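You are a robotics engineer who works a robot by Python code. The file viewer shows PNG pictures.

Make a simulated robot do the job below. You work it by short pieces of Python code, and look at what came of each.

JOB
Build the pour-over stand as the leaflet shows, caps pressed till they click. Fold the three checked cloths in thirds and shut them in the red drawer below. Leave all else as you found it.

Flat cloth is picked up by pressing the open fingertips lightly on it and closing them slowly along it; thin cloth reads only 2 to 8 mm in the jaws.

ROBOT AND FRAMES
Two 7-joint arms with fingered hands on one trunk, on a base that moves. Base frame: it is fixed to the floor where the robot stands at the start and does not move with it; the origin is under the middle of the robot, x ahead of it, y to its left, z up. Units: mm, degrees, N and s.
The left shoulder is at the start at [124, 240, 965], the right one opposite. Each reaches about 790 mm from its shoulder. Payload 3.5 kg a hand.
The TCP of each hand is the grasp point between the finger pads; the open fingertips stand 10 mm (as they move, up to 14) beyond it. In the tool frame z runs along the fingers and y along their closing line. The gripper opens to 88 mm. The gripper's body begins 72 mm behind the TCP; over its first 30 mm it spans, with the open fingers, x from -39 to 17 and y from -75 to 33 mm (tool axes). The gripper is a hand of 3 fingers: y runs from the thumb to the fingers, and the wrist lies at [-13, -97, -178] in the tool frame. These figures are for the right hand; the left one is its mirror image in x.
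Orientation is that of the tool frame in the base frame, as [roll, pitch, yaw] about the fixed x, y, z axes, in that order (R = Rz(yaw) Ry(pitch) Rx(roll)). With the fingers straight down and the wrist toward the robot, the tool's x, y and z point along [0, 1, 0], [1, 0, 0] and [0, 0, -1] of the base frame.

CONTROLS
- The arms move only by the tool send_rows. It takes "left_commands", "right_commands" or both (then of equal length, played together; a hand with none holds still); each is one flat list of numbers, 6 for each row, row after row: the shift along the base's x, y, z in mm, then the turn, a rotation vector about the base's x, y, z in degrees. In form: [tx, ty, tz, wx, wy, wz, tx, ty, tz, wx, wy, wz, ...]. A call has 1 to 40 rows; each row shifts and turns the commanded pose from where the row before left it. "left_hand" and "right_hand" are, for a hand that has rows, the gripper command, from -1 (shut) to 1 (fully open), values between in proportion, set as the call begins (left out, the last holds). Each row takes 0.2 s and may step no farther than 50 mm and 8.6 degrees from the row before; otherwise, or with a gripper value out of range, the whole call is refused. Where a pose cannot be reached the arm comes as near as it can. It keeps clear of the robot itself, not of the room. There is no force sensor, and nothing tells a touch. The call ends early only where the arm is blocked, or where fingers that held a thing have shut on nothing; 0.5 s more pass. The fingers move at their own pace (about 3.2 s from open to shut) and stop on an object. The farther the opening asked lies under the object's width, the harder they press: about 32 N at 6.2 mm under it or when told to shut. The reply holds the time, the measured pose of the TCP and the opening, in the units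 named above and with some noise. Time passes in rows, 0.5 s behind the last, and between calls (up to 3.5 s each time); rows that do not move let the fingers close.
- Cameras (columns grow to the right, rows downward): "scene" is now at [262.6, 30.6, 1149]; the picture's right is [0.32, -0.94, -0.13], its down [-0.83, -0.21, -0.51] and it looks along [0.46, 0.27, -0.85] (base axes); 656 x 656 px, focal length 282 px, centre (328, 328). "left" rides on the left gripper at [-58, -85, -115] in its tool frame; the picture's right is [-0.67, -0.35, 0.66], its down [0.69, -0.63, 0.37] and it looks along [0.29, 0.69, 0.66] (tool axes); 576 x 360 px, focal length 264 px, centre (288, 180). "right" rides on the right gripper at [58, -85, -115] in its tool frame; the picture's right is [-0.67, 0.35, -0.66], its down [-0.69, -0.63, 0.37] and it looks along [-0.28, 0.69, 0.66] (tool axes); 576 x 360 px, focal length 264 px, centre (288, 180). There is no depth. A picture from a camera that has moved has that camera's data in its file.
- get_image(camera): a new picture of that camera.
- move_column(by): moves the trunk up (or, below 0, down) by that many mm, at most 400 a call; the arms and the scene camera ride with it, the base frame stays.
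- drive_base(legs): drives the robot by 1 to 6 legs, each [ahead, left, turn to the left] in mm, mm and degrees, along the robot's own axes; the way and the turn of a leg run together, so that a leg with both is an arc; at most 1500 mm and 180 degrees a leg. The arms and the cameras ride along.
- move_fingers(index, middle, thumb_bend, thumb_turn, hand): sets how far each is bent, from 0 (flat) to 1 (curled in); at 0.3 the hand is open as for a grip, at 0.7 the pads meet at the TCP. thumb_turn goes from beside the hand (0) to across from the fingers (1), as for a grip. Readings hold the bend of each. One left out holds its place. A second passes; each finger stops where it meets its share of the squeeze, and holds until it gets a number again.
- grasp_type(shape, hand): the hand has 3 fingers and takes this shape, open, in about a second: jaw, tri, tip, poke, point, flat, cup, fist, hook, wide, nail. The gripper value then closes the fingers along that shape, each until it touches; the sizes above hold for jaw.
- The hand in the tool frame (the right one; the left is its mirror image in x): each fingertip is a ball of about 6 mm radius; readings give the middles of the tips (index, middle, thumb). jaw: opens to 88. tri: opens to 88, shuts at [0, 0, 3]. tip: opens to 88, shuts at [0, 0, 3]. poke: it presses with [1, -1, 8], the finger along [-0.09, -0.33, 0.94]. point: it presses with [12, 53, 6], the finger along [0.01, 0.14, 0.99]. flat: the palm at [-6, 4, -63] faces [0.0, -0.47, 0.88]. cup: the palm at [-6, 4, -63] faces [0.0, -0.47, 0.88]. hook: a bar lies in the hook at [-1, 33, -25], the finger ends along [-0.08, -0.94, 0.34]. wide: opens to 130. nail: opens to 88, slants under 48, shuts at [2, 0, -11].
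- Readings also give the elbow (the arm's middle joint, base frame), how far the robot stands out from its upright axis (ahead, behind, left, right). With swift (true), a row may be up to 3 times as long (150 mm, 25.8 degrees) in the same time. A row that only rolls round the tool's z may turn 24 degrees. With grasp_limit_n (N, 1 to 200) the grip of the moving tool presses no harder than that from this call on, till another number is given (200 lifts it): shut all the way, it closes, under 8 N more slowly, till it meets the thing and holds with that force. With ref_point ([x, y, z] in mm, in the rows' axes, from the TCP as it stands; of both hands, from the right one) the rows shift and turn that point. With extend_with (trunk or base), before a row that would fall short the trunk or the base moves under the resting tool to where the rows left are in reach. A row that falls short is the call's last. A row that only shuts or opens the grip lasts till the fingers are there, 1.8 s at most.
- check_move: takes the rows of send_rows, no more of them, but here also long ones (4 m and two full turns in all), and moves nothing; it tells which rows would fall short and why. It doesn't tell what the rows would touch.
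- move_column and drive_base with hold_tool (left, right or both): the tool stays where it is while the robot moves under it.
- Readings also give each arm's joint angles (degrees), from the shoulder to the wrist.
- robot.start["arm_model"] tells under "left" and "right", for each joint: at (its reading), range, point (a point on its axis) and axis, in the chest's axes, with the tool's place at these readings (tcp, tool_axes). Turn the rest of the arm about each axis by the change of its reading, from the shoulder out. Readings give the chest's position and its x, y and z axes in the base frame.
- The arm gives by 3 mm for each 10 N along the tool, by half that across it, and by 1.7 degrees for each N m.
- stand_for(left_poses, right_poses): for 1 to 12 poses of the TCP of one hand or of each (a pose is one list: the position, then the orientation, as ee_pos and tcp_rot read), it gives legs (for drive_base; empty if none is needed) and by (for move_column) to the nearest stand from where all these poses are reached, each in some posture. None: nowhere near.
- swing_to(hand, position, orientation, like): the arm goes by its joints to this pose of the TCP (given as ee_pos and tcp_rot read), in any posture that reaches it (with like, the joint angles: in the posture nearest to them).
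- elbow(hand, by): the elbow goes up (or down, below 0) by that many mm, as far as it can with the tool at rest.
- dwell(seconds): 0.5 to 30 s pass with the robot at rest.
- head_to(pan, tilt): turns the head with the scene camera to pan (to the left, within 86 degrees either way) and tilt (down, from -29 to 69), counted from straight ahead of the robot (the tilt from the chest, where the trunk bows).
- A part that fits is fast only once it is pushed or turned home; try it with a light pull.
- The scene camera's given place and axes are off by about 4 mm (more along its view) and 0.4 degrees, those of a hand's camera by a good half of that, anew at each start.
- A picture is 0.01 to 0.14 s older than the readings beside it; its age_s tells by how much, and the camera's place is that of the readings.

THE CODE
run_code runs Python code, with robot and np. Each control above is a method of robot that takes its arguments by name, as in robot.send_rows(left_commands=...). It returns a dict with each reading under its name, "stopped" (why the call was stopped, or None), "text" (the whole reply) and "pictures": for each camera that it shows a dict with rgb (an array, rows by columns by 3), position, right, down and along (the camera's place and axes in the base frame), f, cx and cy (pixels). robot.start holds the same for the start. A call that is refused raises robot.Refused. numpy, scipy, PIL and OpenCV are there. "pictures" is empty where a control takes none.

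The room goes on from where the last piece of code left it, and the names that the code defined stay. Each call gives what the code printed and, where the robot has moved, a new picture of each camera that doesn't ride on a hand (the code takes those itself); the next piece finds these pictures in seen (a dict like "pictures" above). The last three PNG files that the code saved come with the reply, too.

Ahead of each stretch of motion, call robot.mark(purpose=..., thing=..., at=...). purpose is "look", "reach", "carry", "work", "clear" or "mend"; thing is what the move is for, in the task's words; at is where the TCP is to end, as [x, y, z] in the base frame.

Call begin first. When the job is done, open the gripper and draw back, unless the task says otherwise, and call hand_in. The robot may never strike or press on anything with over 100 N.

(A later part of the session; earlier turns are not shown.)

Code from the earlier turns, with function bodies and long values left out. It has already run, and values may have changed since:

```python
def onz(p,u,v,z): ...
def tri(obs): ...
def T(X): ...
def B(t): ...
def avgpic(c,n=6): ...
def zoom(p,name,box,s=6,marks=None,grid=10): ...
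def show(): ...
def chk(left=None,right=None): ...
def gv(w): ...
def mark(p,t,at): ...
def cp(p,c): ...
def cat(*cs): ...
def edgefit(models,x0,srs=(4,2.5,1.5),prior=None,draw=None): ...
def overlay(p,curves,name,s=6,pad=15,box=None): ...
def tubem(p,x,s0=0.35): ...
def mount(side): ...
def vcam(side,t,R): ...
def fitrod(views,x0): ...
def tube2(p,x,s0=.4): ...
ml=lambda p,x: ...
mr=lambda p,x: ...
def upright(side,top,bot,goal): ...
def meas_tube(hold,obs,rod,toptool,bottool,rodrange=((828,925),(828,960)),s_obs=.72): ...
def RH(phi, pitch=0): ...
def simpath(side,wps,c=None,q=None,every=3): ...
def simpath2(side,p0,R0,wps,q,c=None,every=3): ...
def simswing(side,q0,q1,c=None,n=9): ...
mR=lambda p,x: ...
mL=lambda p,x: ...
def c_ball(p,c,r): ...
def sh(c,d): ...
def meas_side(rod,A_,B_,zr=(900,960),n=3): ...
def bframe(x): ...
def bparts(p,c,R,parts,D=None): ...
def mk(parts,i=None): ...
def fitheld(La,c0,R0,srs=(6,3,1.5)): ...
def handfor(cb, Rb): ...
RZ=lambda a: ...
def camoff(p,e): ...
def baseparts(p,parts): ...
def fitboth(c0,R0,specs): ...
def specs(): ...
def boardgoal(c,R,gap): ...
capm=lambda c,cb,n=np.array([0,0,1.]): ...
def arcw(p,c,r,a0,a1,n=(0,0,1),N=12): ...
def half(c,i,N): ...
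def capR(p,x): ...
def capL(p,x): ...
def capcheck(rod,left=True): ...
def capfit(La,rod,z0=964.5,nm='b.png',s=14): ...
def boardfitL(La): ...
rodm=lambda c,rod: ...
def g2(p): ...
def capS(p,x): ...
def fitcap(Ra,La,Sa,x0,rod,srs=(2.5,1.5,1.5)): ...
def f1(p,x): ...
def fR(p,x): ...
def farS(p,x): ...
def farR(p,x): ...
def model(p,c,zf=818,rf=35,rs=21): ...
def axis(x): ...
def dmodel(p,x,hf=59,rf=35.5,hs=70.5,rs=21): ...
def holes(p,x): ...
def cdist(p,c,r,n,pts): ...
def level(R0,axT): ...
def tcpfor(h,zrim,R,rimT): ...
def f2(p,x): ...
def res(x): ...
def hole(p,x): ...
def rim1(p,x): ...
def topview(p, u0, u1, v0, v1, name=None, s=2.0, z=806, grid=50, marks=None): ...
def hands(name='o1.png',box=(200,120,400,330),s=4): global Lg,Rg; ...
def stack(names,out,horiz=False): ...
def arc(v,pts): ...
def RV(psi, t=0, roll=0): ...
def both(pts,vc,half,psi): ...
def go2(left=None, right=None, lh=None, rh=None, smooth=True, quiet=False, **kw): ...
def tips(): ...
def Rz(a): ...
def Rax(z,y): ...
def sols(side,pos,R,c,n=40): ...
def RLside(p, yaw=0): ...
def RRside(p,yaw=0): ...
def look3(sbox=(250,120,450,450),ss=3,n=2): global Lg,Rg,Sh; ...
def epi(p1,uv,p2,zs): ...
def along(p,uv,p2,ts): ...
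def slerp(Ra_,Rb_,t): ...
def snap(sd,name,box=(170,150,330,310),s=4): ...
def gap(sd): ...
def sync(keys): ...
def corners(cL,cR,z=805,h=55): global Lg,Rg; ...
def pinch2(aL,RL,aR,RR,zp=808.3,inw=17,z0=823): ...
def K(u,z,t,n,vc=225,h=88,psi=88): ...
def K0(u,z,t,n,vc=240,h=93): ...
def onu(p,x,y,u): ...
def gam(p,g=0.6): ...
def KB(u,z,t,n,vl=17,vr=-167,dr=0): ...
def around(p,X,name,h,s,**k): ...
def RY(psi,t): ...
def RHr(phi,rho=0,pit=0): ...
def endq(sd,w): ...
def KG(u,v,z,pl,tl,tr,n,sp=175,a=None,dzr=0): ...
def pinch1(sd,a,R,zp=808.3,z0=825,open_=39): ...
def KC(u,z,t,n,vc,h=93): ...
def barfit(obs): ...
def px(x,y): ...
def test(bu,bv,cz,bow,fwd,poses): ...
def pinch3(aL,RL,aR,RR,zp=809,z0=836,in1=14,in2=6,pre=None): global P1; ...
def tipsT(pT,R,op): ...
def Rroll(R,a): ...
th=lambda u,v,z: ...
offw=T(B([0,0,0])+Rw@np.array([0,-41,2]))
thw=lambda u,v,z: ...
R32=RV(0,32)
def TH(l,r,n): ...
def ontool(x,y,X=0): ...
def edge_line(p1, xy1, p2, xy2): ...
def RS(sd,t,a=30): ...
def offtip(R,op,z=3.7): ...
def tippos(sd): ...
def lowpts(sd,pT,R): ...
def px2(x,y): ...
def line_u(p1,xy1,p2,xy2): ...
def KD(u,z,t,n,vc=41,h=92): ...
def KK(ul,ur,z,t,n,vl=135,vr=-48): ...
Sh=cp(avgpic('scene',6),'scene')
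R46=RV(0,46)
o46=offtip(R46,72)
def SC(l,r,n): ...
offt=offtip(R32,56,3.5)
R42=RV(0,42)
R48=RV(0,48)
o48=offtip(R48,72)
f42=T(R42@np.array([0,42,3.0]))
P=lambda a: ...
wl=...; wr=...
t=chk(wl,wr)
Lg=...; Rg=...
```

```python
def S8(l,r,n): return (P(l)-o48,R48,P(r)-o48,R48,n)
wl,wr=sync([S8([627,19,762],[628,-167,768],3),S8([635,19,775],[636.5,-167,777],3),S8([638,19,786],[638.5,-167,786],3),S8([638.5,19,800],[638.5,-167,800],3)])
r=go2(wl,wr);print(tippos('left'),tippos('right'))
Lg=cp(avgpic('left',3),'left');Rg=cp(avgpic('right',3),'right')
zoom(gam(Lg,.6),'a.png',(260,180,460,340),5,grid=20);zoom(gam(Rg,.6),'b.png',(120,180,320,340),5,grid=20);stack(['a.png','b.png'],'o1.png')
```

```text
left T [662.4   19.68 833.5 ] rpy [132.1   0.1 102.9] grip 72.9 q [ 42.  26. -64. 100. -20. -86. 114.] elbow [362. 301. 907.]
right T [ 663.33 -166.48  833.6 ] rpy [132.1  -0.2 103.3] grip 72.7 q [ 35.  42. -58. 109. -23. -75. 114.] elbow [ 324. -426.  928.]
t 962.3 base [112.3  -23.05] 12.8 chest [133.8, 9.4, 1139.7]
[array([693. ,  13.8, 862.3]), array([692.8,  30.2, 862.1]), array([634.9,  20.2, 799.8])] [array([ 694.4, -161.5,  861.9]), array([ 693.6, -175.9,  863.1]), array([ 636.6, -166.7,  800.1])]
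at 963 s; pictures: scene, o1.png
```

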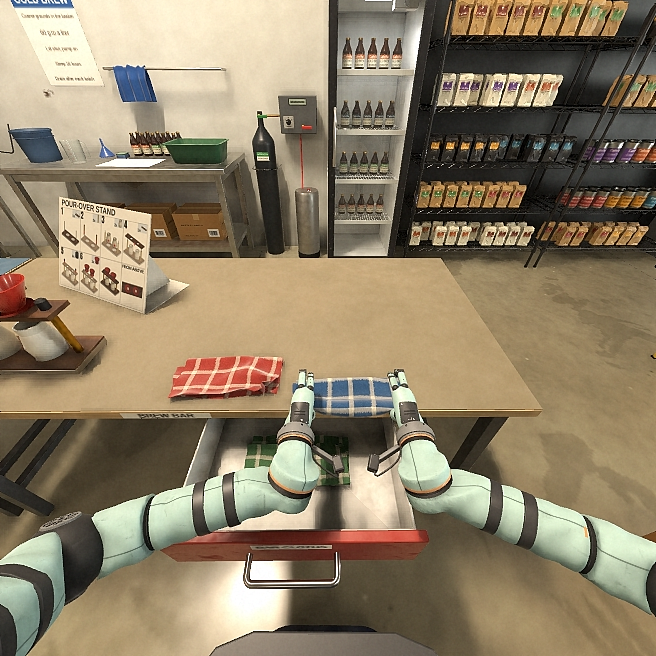

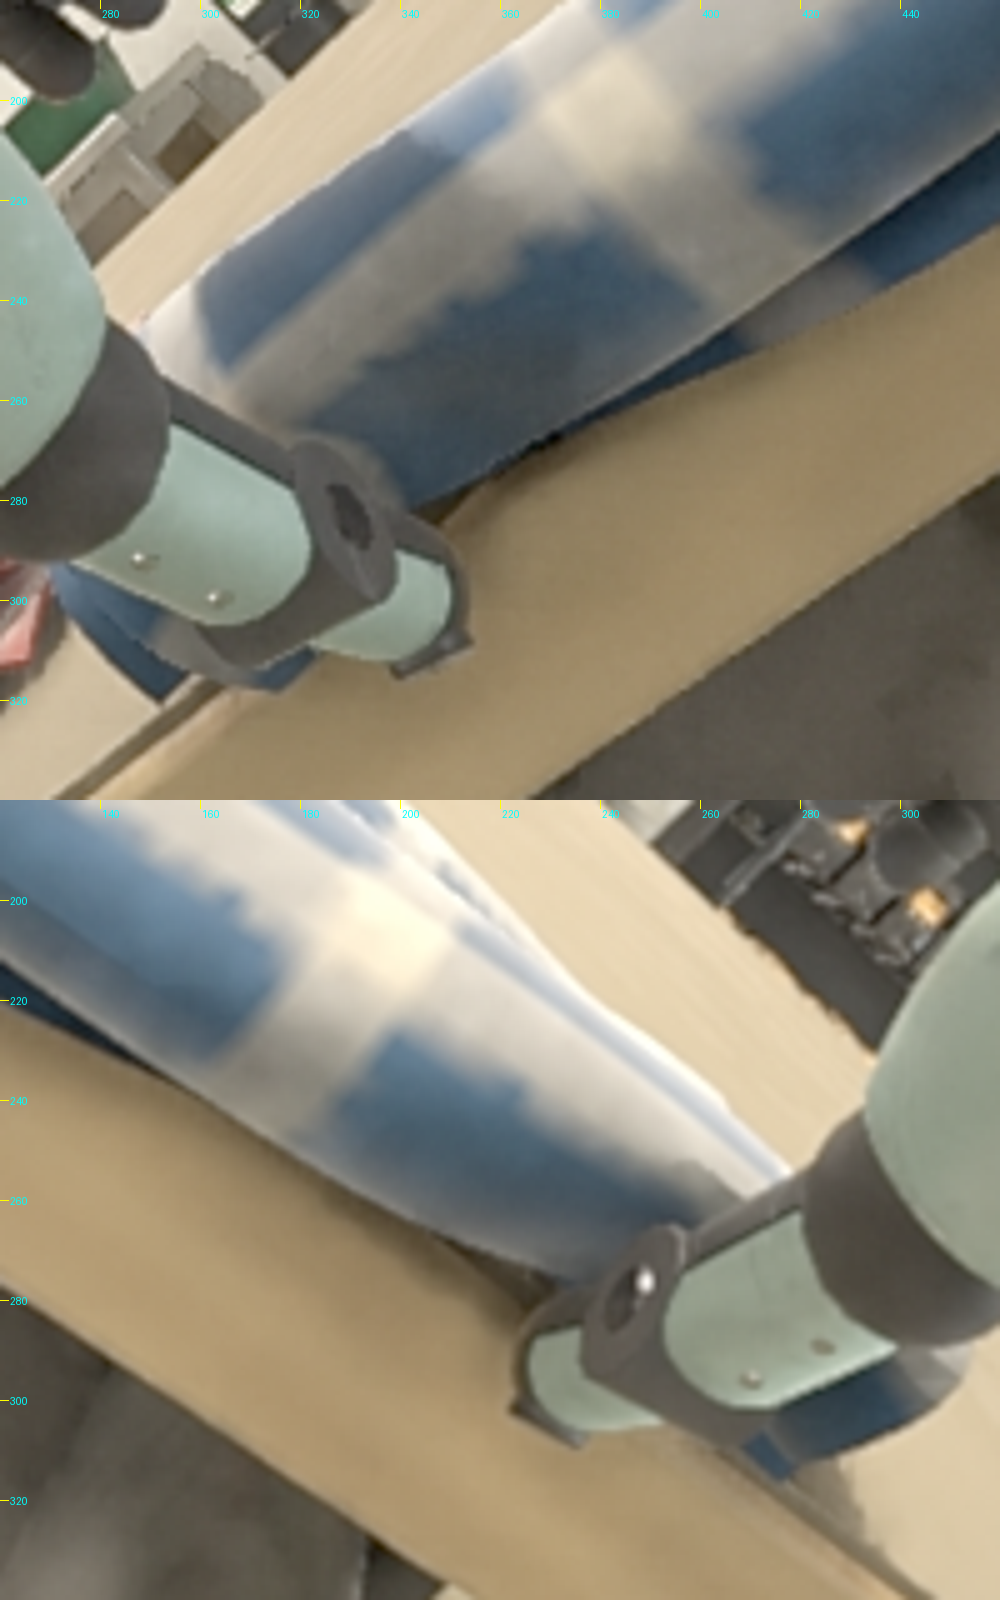

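```python
go2([(B([643,19,813]),R48,2.2),('wait',1)],[(B([643,-167,813]),R48,2.2),('wait',1)],lh=-1,rh=-1,grasp_limit_n=9,smooth=False,quiet=True);tips()
mark('carry','blue checked cloth',B([640,-74,855]))
wl,wr=sync([([640,18,852],R48,[640,-166,852],R48,6)])
go2(wl,wr);tips()
look3(sbox=(250,350,450,480),ss=6)
zoom(gam(Lg,.7),'a.png',(260,100,460,340),4,grid=20);zoom(gam(Rg,.7),'b.png',(130,100,330,340),4,grid=20);stack(['a.png','b.png'],'o3.png',True)
```

```text
left gap 14.6 [[-4.3, -3.3, 1.1], [9.2, -2.8, 1.7], [-0.8, -17.6, 2.0]]
right gap 15.0 [[5.0, 0.9, 3.6], [-9.6, 1.6, 5.2], [-0.1, -13.7, 4.4]]
left T [638.65  19.56 852.  ] rpy [132.1   0.1 103. ] grip 0.7 q [ 39.  26. -63. 107. -19. -90. 111.] elbow [349. 306. 901.]
right T [ 638.25 -165.26  852.2 ] rpy [132.2  -0.1 103.2] grip 0.0 q [ 32.  43. -57. 116. -20. -79. 111.] elbow [ 311. -434.  926.]
t 968.3 base [112.3  -23.05] 12.8 chest [134.1, 9.5, 1139.8]
left gap 11.9 [[-4.9, -4.0, 1.4], [9.5, -2.4, 2.9], [0.6, -15.1, 1.9]]
right gap 15.0 [[5.0, 0.9, 3.6], [-9.6, 1.6, 5.2], [-0.1, -13.7, 4.4]]
at 968 s; pictures: scene, o1.png, o2.png, o3.png
```

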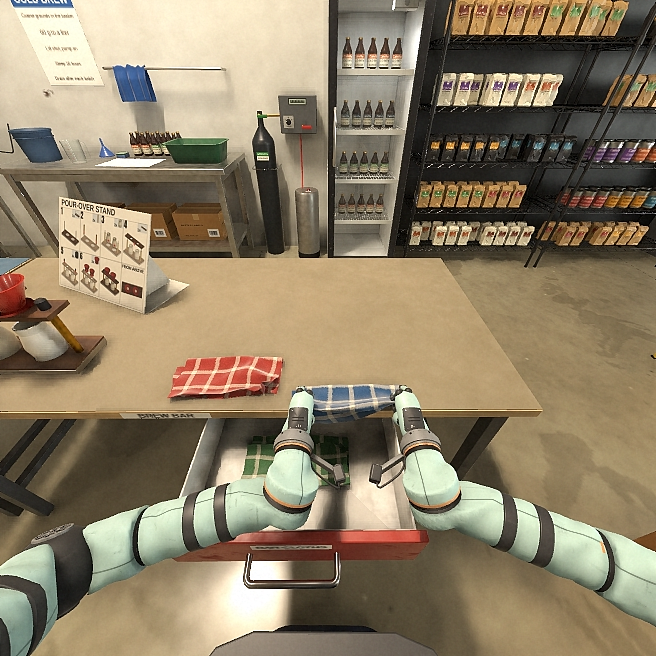

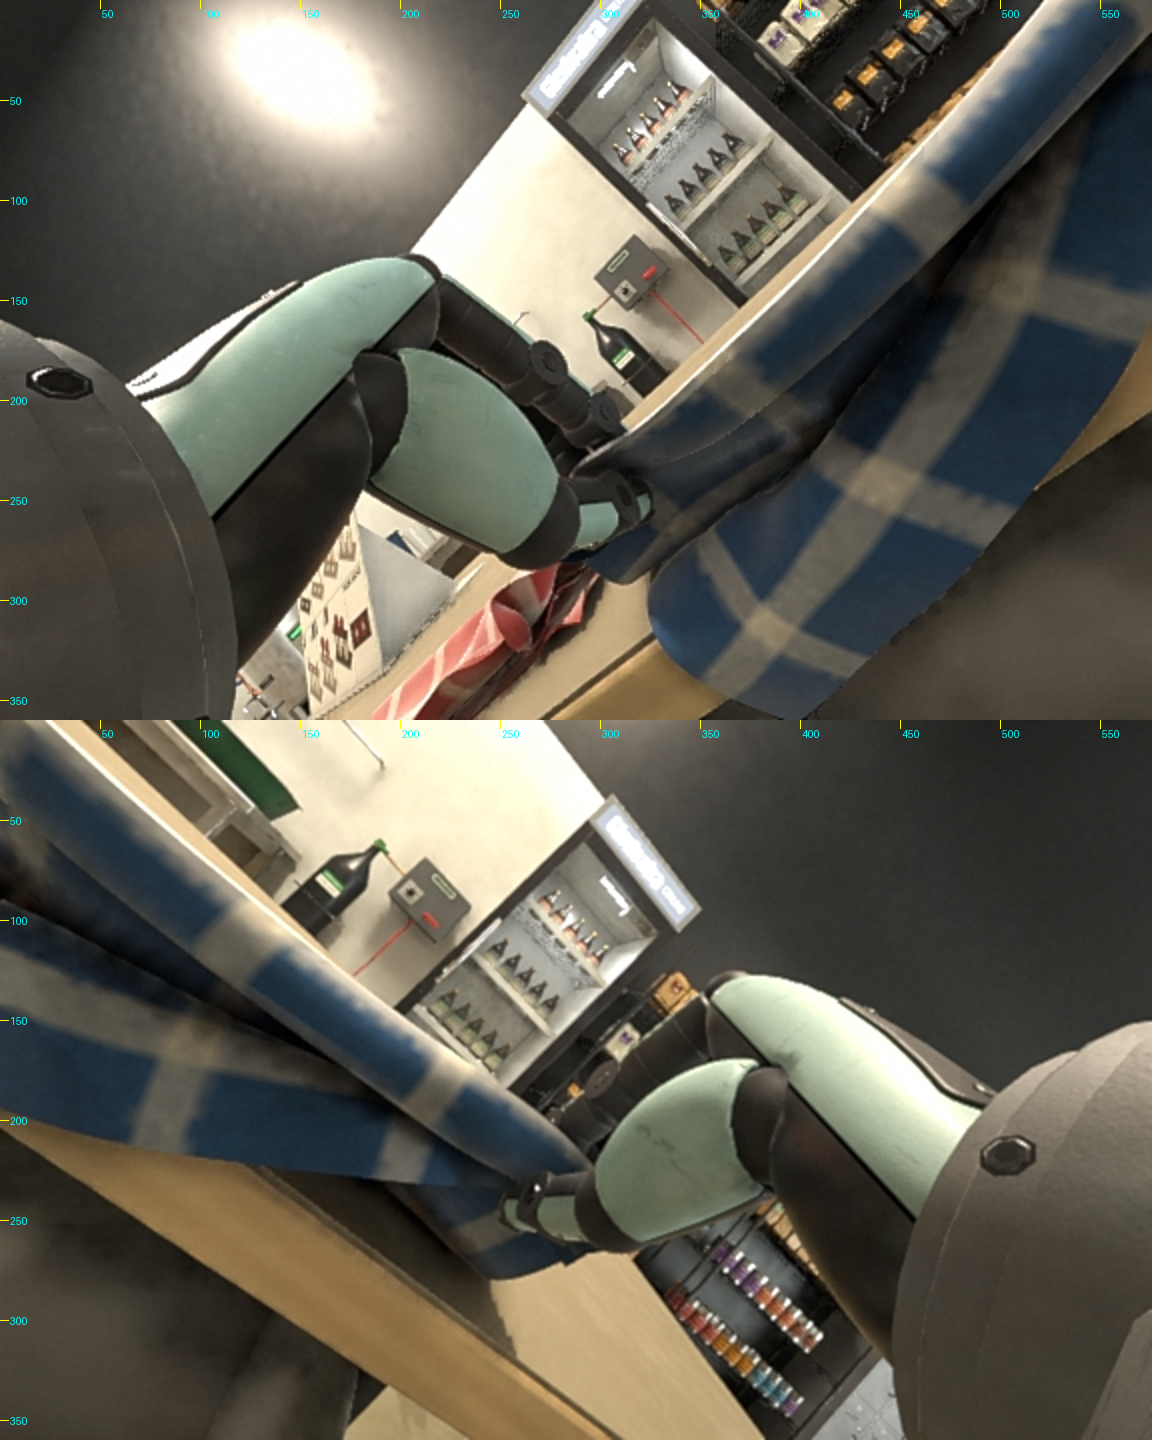

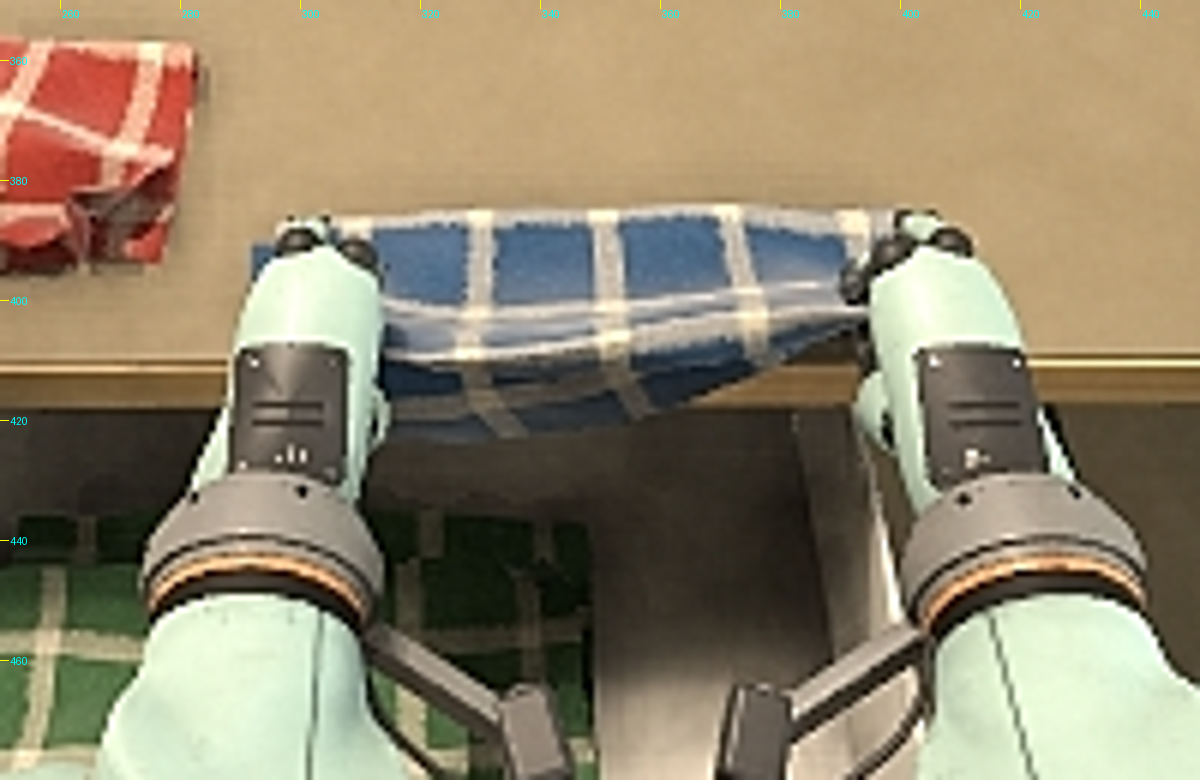

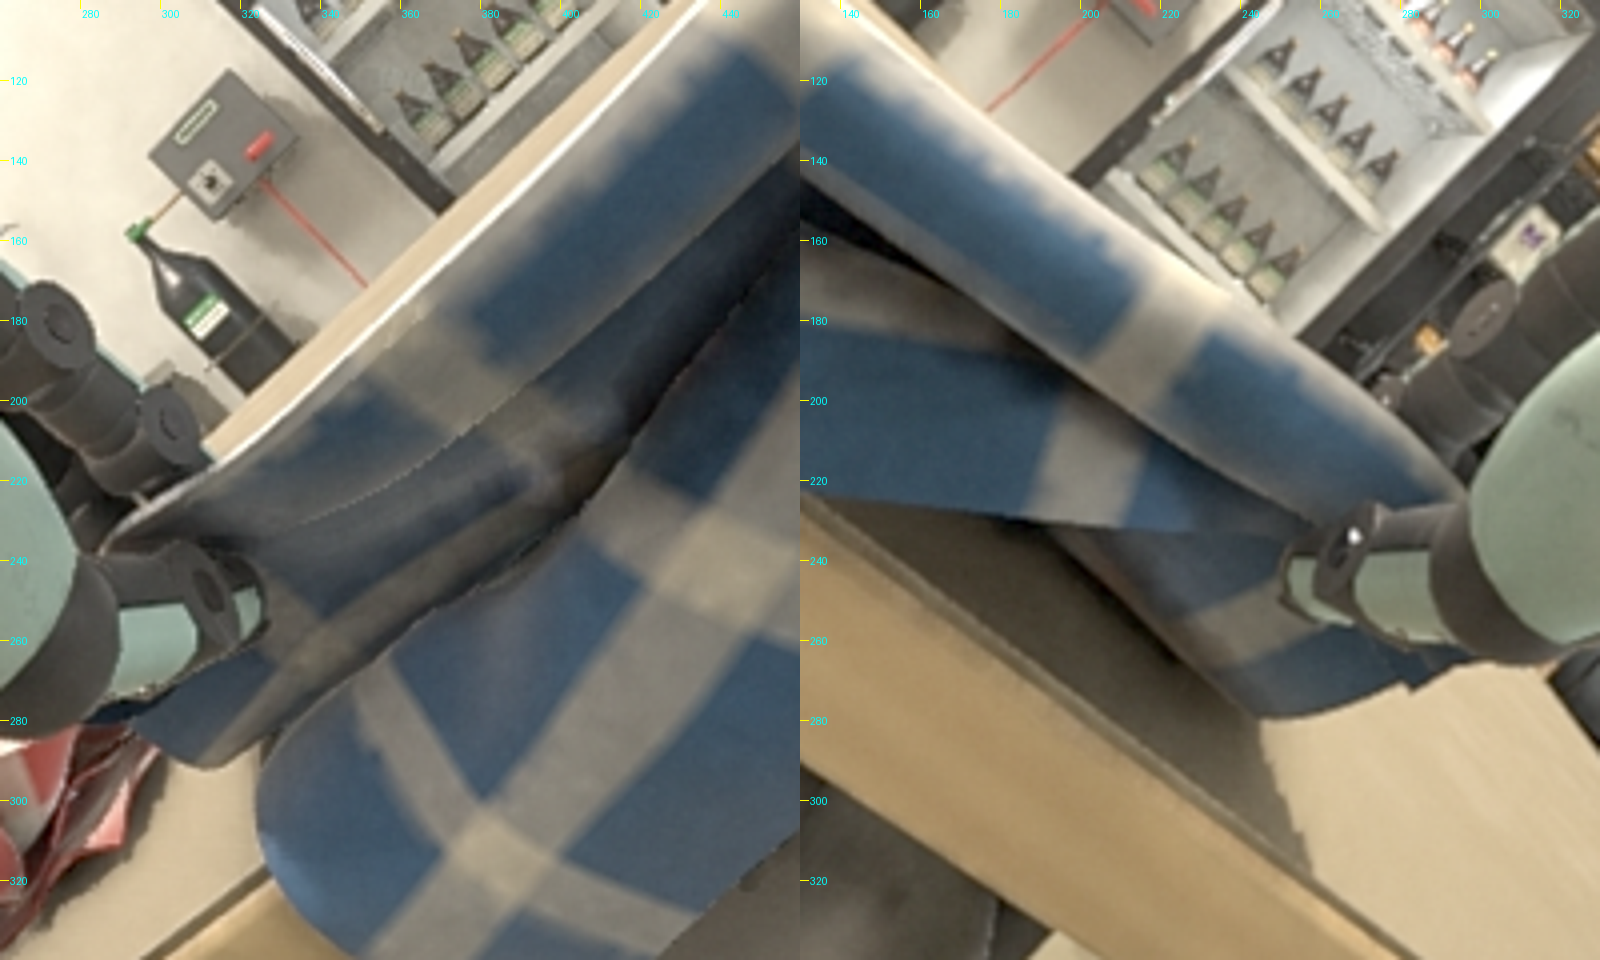

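```python
look3((150,100,520,520),2)
show();tips()
print(offt,o48,o46,offw)
print([tippos(s) for s in('left','right')])
```

```text
left T [638.65  19.56 852.  ] rpy [132.1   0.1 103. ] grip 0.7 q [ 39.  26. -63. 107. -19. -90. 111.] elbow [349. 306. 901.]
right T [ 638.25 -165.26  852.2 ] rpy [132.2  -0.1 103.2] grip 0.0 q [ 32.  43. -57. 116. -20. -79. 111.] elbow [ 311. -434.  926.]
t 968.3 base [112.3  -23.05] 12.8 chest [134.1, 9.5, 1139.8]
left gap 11.9 [[-4.9, -4.0, 1.4], [9.5, -2.4, 2.9], [0.6, -15.1, 1.9]]
right gap 15.0 [[5.0, 0.9, 3.6], [-9.6, 1.6, 5.2], [-0.1, -13.7, 4.4]]
[-26.98  -0.   -20.99] [-25.35  -0.   -33.69] [-26.51  -0.   -32.78] [-27.3  -12.73 -27.89]
[[array([637. ,  14.7, 848.1]), array([639.2,  29. , 848.3]), array([629.9,  20.2, 839.5])], [array([ 641.5, -160.3,  850.5]), array([ 643.2, -174.8,  849.9]), array([ 632.3, -165.3,  839.1])]]
at 968 s; pictures: o1.png, o2.png
```

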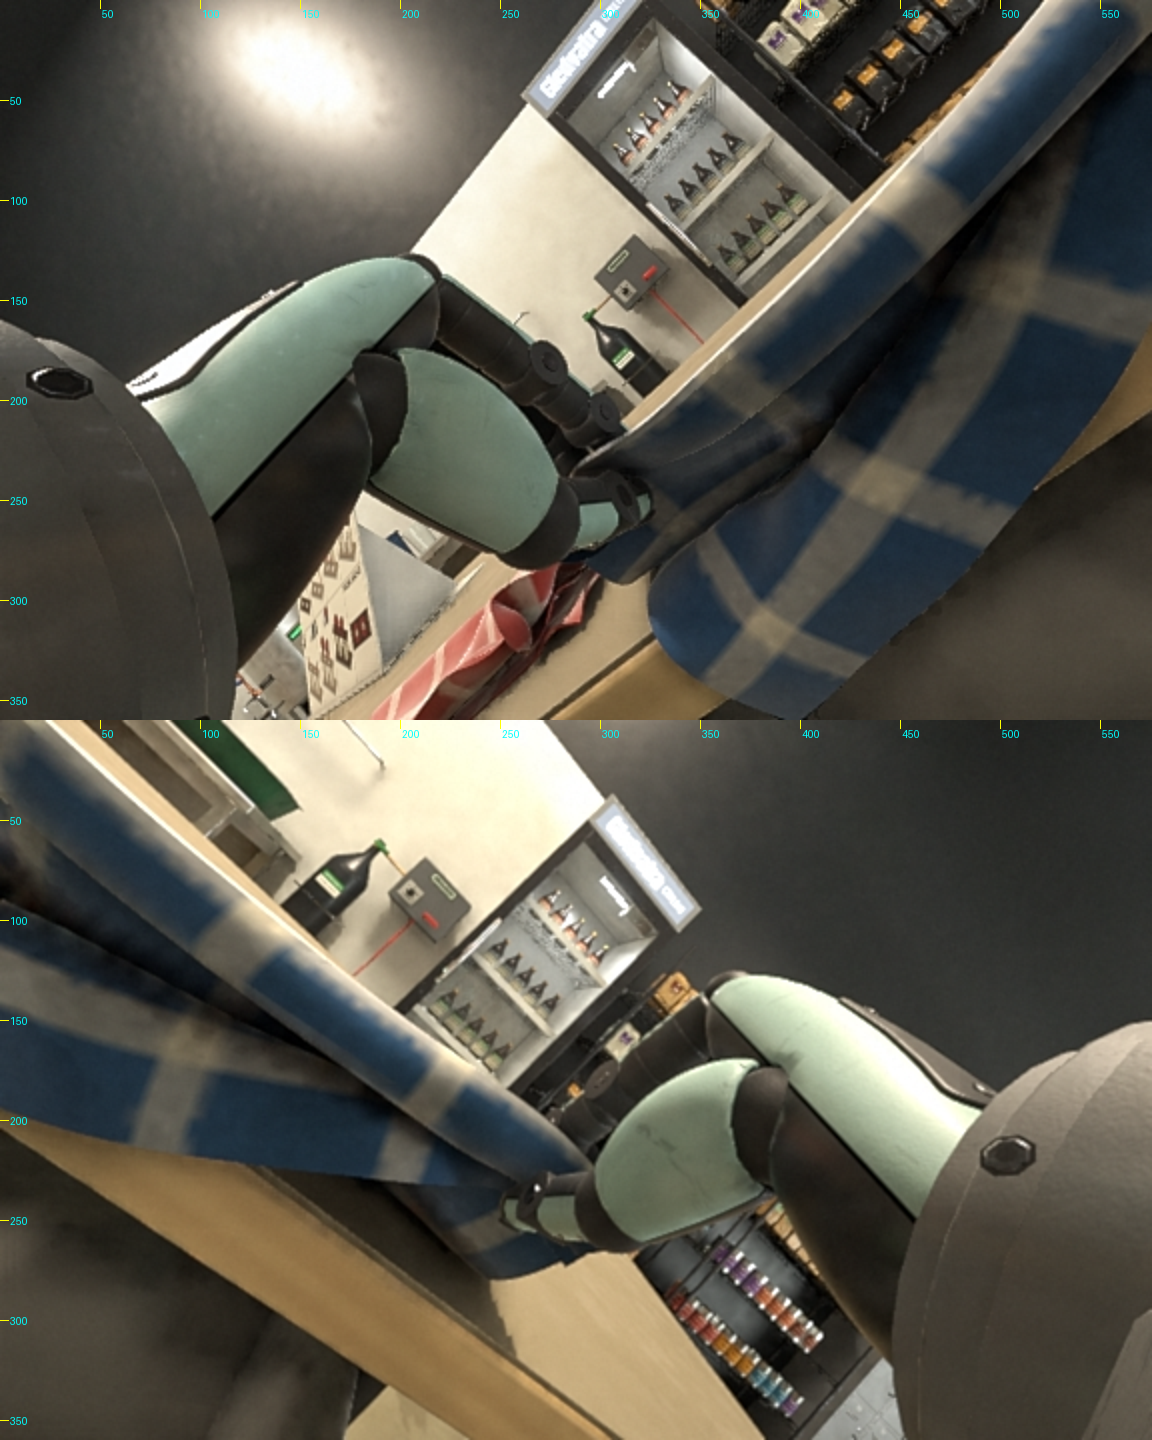

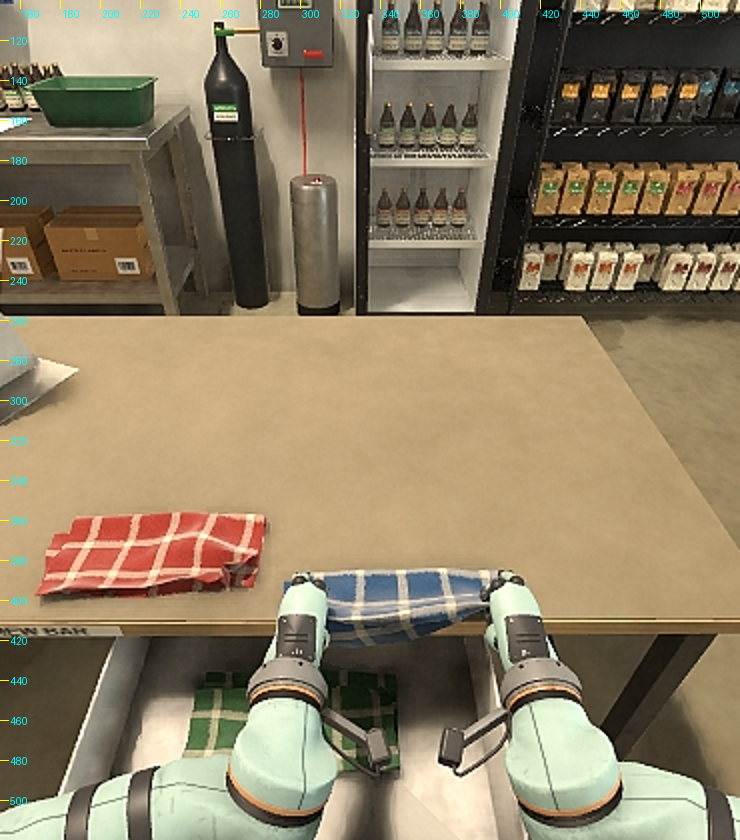

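```python
Sh=cp(avgpic('scene',6),'scene');Lg=cp(avgpic('left',4),'left');Rg=cp(avgpic('right',4),'right')
zoom(Sh,'o1.png',(280,370,420,440),9,grid=10)
zoom(gam(Lg,0.6),'o2.png',(276,60,576,360),4,grid=20)
zoom(gam(Rg,0.6),'o3.png',(0,20,320,300),4,grid=20)
```

```text
at 968 s; pictures: o1.png, o2.png, o3.png
```

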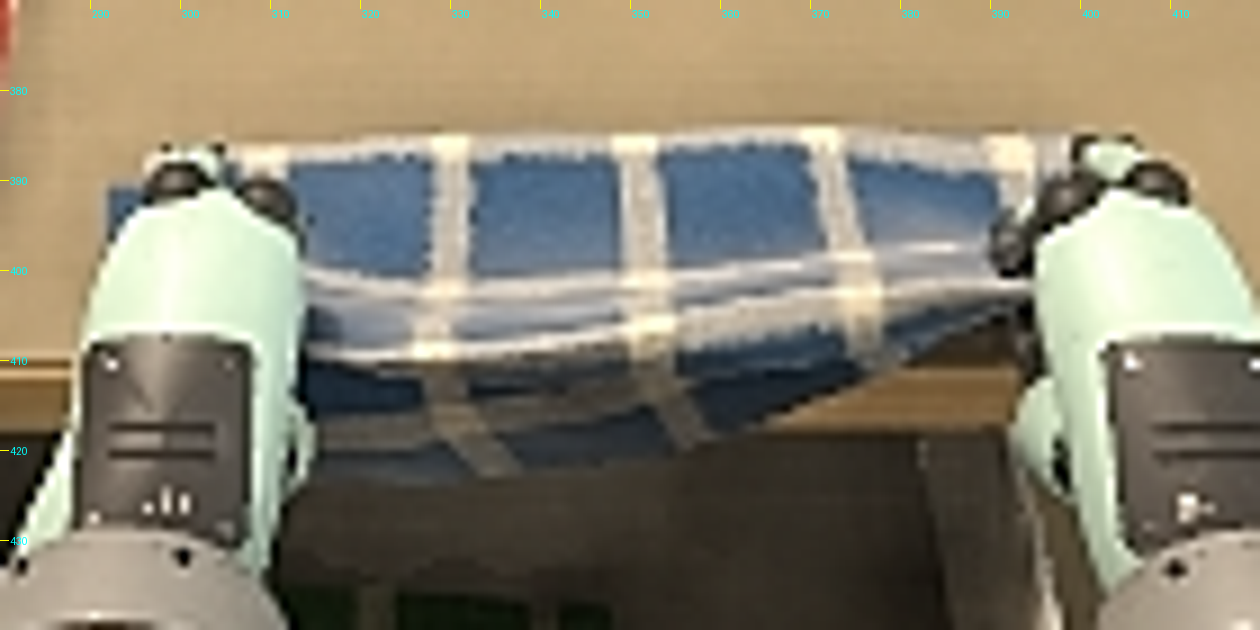

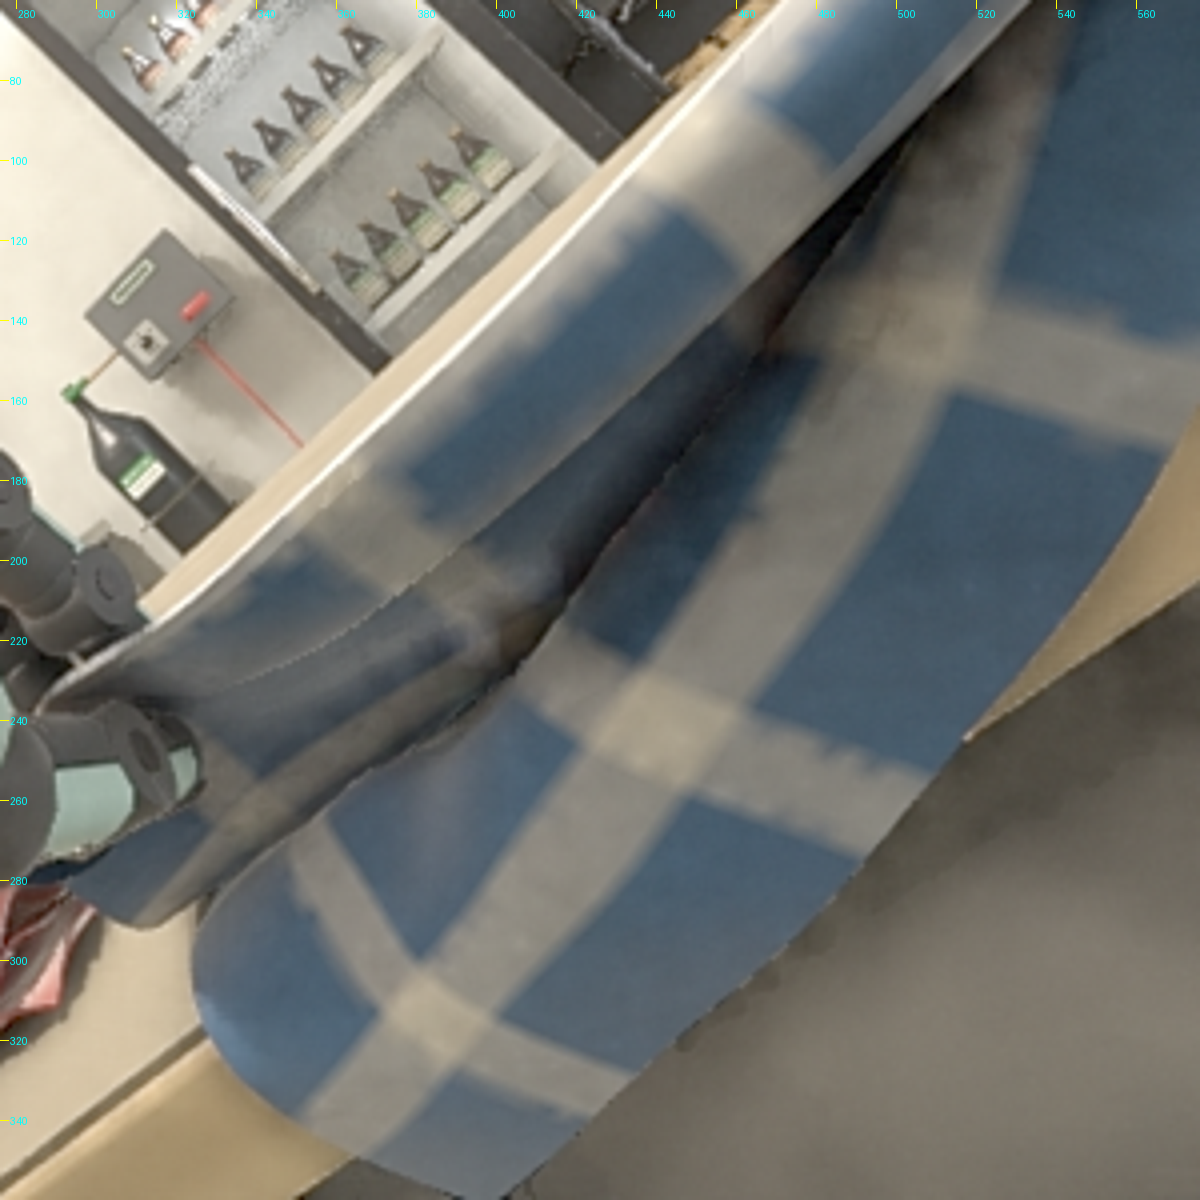

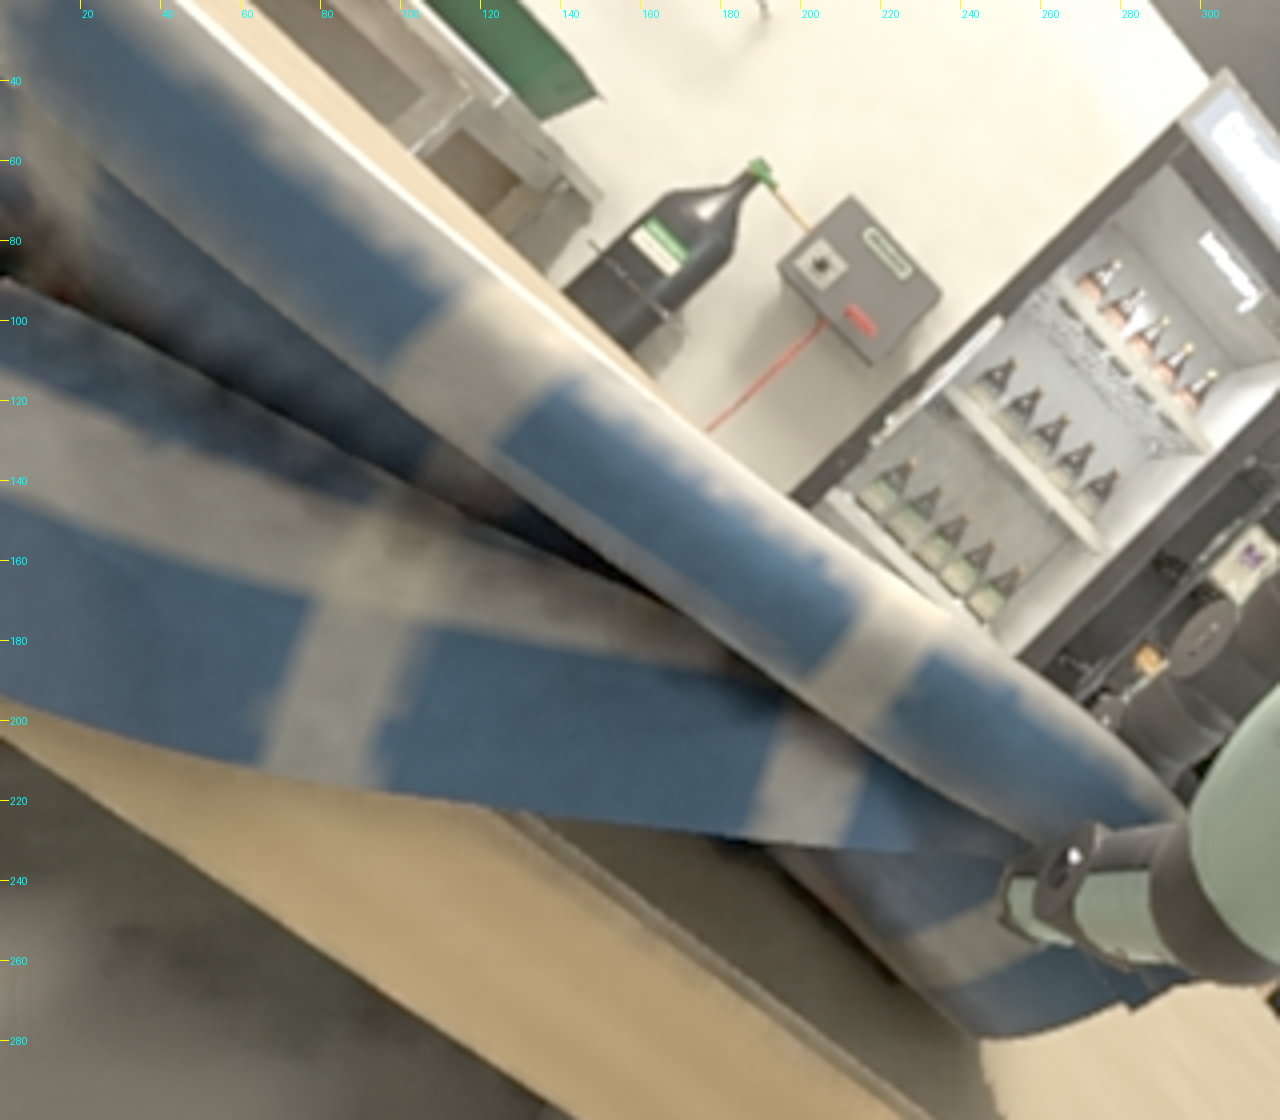

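```python
for nm,l in [('e1',(429,335)),('e2',(500,265)),('e3',(572,162))]:
    for s in [(336,422.3),(357,419),(377,410.5)]:
        X,e=tri([(Lg,*l),(Sh,*s)]);print(nm,s,T(X).round(0),e)
for nm,l in [('r1',(80,214)),('r2',(199,231))]:
    for s in [(357,419),(377,410.5)]:
        X,e=tri([(Rg,*l),(Sh,*s)]);print(nm,s,T(X).round(0),e)
print('cross')
for l in [(385,315),(442,242),(505,143)]:
    for s in [(331.5,416.5),(353,413)]:
        X,e=tri([(Lg,*l),(Sh,*s)]);print(l,s,T(X).round(0),e)
print('crease')
for l,s in [((362,183),(329,409)),((452,97),(352,406.5)),((452,97),(329,409))]:
    X,e=tri([(Lg,*l),(Sh,*s)]);print(l,s,T(X).round(0),e)
for l,s in [((130,105),(352,406.5)),((224,177),(375,402.5))]:
    X,e=tri([(Rg,*l),(Sh,*s)]);print(l,s,T(X).round(0),e)
for x in (310,330,351,372,393): print(T(onz(Sh,x,384.5,808)).round(0))
print(T(Lg['position']),T(Rg['position']),T(Sh['position']))
```

```text
e1 (336, 422.3) [594. -24. 809.] [[16.9, -58.7], [-7.9, 6.2]]
e1 (357, 419) [559. -50. 852.] [[28.1, -196.1], [-14.8, 14.6]]
e1 (377, 410.5) [531. -72. 893.] [[5.2, -650.6], [-20.8, 26.1]]
e2 (336, 422.3) [625. -41. 783.] [[1.2, -0.8], [-0.3, -0.0]]
e2 (357, 419) [626. -64. 787.] [[41.5, -41.9], [-10.8, 1.6]]
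e2 (377, 410.5) [626. -85. 801.] [[63.9, -100.6], [-20.9, 6.7]]
e3 (336, 422.3) [587. -54. 828.] [[-78.6, 21.8], [7.3, 4.7]]
e3 (357, 419) [621. -86. 802.] [[1.6, -0.6], [-0.2, -0.1]]
e3 (377, 410.5) [ 669. -123.  773.] [[42.7, -18.8], [-7.0, -2.9]]
r1 (357, 419) [624. -88. 799.] [[-3.9, -1.1], [0.6, -0.3]]
r1 (377, 410.5) [ 624. -110.  811.] [[58.1, 9.7], [-9.0, 5.0]]
r2 (357, 419) [ 596. -104.  836.] [[-45.6, -41.6], [11.1, 1.8]]
r2 (377, 410.5) [ 627. -130.  825.] [[-4.2, -3.1], [1.2, 0.1]]
cross
(385, 315) (331.5, 416.5) [602. -14. 819.] [[17.2, -52.1], [-7.9, 6.2]]
(385, 315) (353, 413) [573. -43. 851.] [[32.0, -154.4], [-15.0, 14.4]]
(442, 242) (331.5, 416.5) [625. -30. 806.] [[1.2, -1.1], [-0.3, 0.0]]
(442, 242) (353, 413) [623. -54. 813.] [[35.9, -44.7], [-11.0, 2.5]]
(505, 143) (331.5, 416.5) [595. -48. 839.] [[-64.2, 28.1], [8.5, 4.0]]
(505, 143) (353, 413) [622. -76. 823.] [[1.8, -1.0], [-0.3, -0.1]]
crease
(362, 183) (329, 409) [613. -25. 851.] [[1.0, -1.1], [-0.3, 0.0]]
(452, 97) (352, 406.5) [619. -73. 852.] [[-0.8, 0.6], [0.2, 0.1]]
(452, 97) (329, 409) [599. -45. 859.] [[-61.3, 37.3], [10.1, 4.1]]
(130, 105) (352, 406.5) [620. -73. 849.] [[-0.1, -0.1], [0.0, -0.0]]
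(224, 177) (375, 402.5) [ 627. -122.  853.] [[-1.9, -1.4], [0.6, 0.0]]
[709.  19. 808.]
[709. -28. 808.]
[710. -79. 808.]
[ 710. -129.  808.]
[ 710. -179.  808.]
[495.35 -35.92 866.36] [ 491.89 -107.8   865.22] [ 283.35  -22.28 1348.37]
at 968 s; pictures: none, as the robot has not moved
```

```python
R48=RV(0,48)
keys=[([650,19.6,832],R48,[641,-165.3,833],R48,3),
      ([655.5,19.6,819.8],R48,[642,-165.3,827],R48,3),
      ([677,19.6,819.8],R48,[646,-165.3,826],R48,5)]
wl,wr=sync(keys)
t=chk(wl,wr)
if 'every row' in t:
    mark('mend','blue cloth',B([677,19.6,819.8]))
    go2(wl,wr,smooth=False)
    print([tippos(s) for s in('left','right')])
    look3((270,350,430,450),7)
```

```text
11 every row is in reach
left fingertips at the last pose, as now bent (base frame): [[654.0, 167.0, 816.0], [654.0, 182.0, 816.0], [646.0, 171.0, 806.0]]
right fingertips at the last pose, as now bent (base frame): [[669.0, -8.0, 824.0], [674.0, -21.0, 824.0], [661.0, -15.0, 813.0]]
left T [674.55  21.16 821.2 ] rpy [132.    0.2 103. ] grip 0.0 q [ 42.  25. -64.  96. -22. -83. 116.] elbow [364. 297. 908.]
right T [ 644.45 -164.24  826.5 ] rpy [132.1  -0.2 103.3] grip 0.0 q [ 32.  42. -59. 111. -24. -77. 115.] elbow [ 312. -428.  922.]
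t 971.0 base [112.3  -23.05] 12.8 chest [133.5, 9.3, 1139.6]
[[array([673.8,  13.4, 817.6]), array([675.1,  30.6, 817.4]), array([666.1,  20.7, 808.8])], [array([ 647.7, -159.2,  824.8]), array([ 649.4, -173.8,  824.2]), array([ 638.5, -164.3,  813.4])]]
at 971 s; pictures: scene, o1.png, o2.png
```

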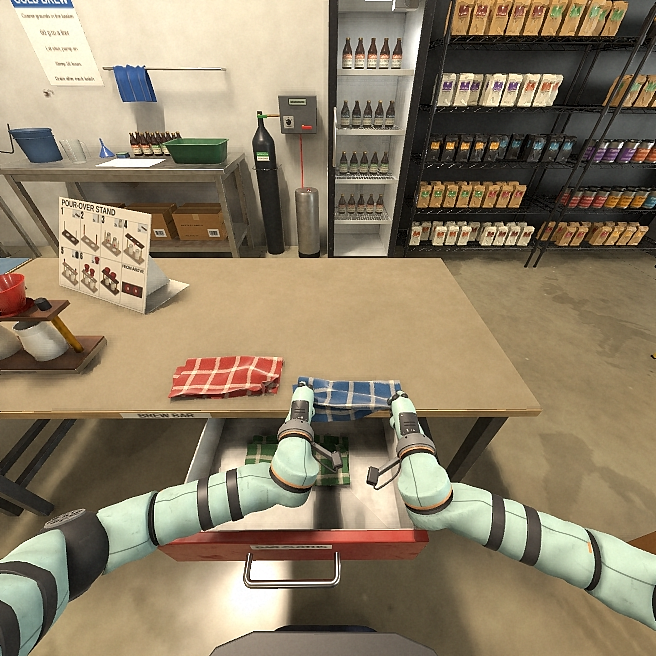

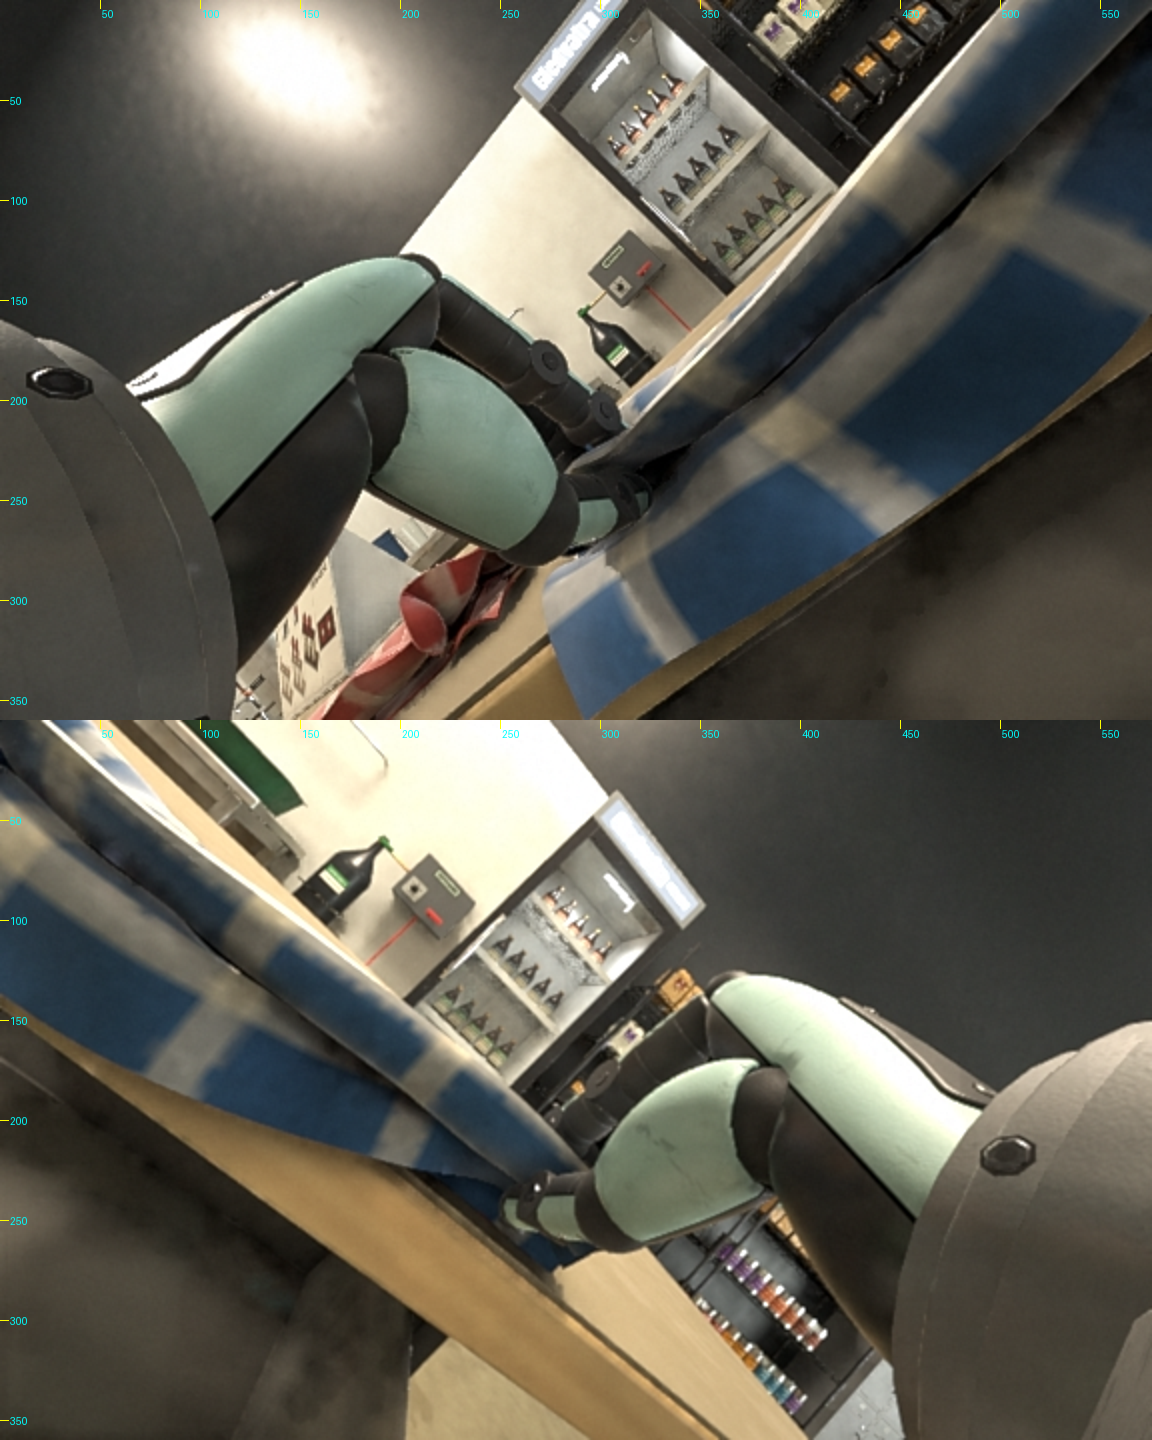

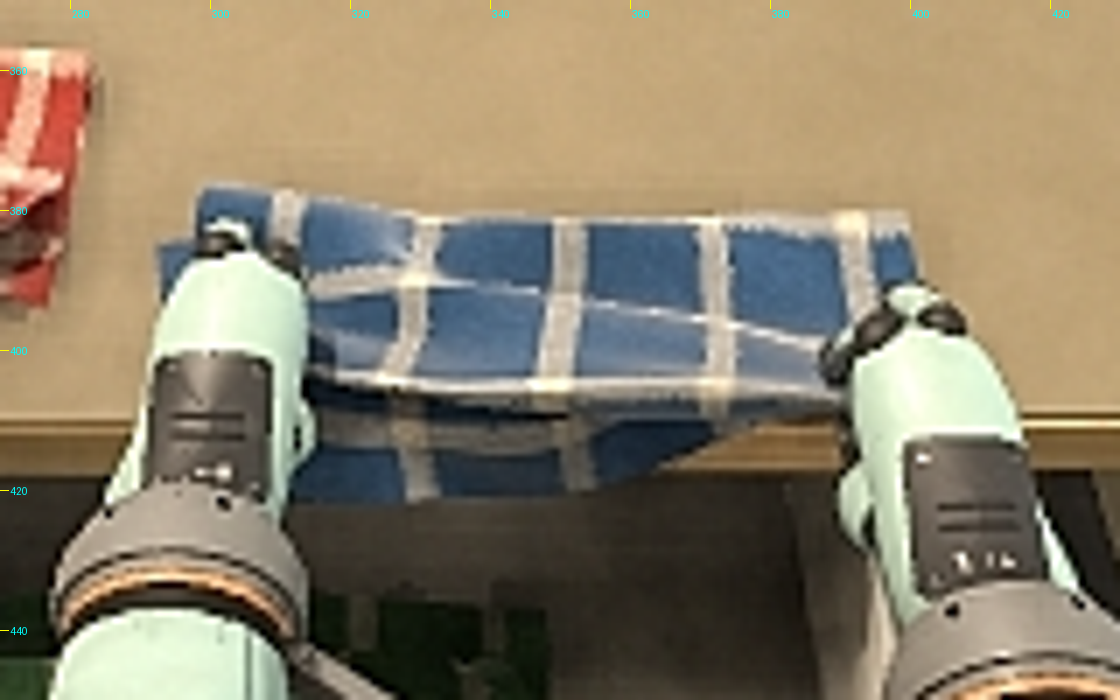

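```python
for l,s in [((454,258),(330.5,421)),((556,170),(353,420)),((404,218),(329,411.5)),((450,170),(349,405.5)),((355,208),(326,404.5))]:
    X,e=tri([(Lg,*l),(Sh,*s)]);print(l,s,T(X).round(0),e)
for l,s in [((85,185),(353,420)),((200,223),(372,412)),((133,105),(349,405.5)),((222,173),(372,405))]:
    X,e=tri([(Rg,*l),(Sh,*s)]);print(l,s,T(X).round(0),e)
for u in (625,630,635): print(u,onu(Lg,340,325,u).round(0),onu(Lg,317,293,u).round(0),onu(Lg,295,358,u).round(0),onu(Lg,272,292,u).round(0))
zoom(gam(Lg,0.6),'o2.png',(250,120,520,360),4,grid=20)
```

```text
(454, 258) (330.5, 421) [626. -29. 784.] [[0.5, -0.5], [-0.1, 0.0]]
(556, 170) (353, 420) [632. -75. 784.] [[21.2, -8.1], [-2.1, -1.0]]
(404, 218) (329, 411.5) [640. -26. 801.] [[0.4, -0.4], [-0.1, 0.0]]
(450, 170) (349, 405.5) [659. -62. 798.] [[20.3, -15.2], [-4.2, -0.5]]
(355, 208) (326, 404.5) [647. -16. 815.] [[4.5, -5.6], [-1.4, 0.3]]
(85, 185) (353, 420) [629. -80. 785.] [[-3.2, -1.0], [0.5, -0.2]]
(200, 223) (372, 412) [ 638. -125.  802.] [[-7.1, -5.4], [2.1, 0.2]]
(133, 105) (349, 405.5) [640. -69. 824.] [[0.2, 0.1], [-0.0, 0.0]]
(222, 173) (372, 405) [ 638. -119.  829.] [[-1.4, -1.0], [0.4, 0.0]]
625 [625.  19. 789.] [625.  17. 804.] [625.  45. 789.] [625.  31. 816.]
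630 [630.  22. 787.] [630.  20. 802.] [630.  49. 787.] [630.  35. 814.]
635 [635.  25. 784.] [635.  22. 801.] [635.  53. 784.] [635.  38. 813.]
at 971 s; pictures: o2.png
```

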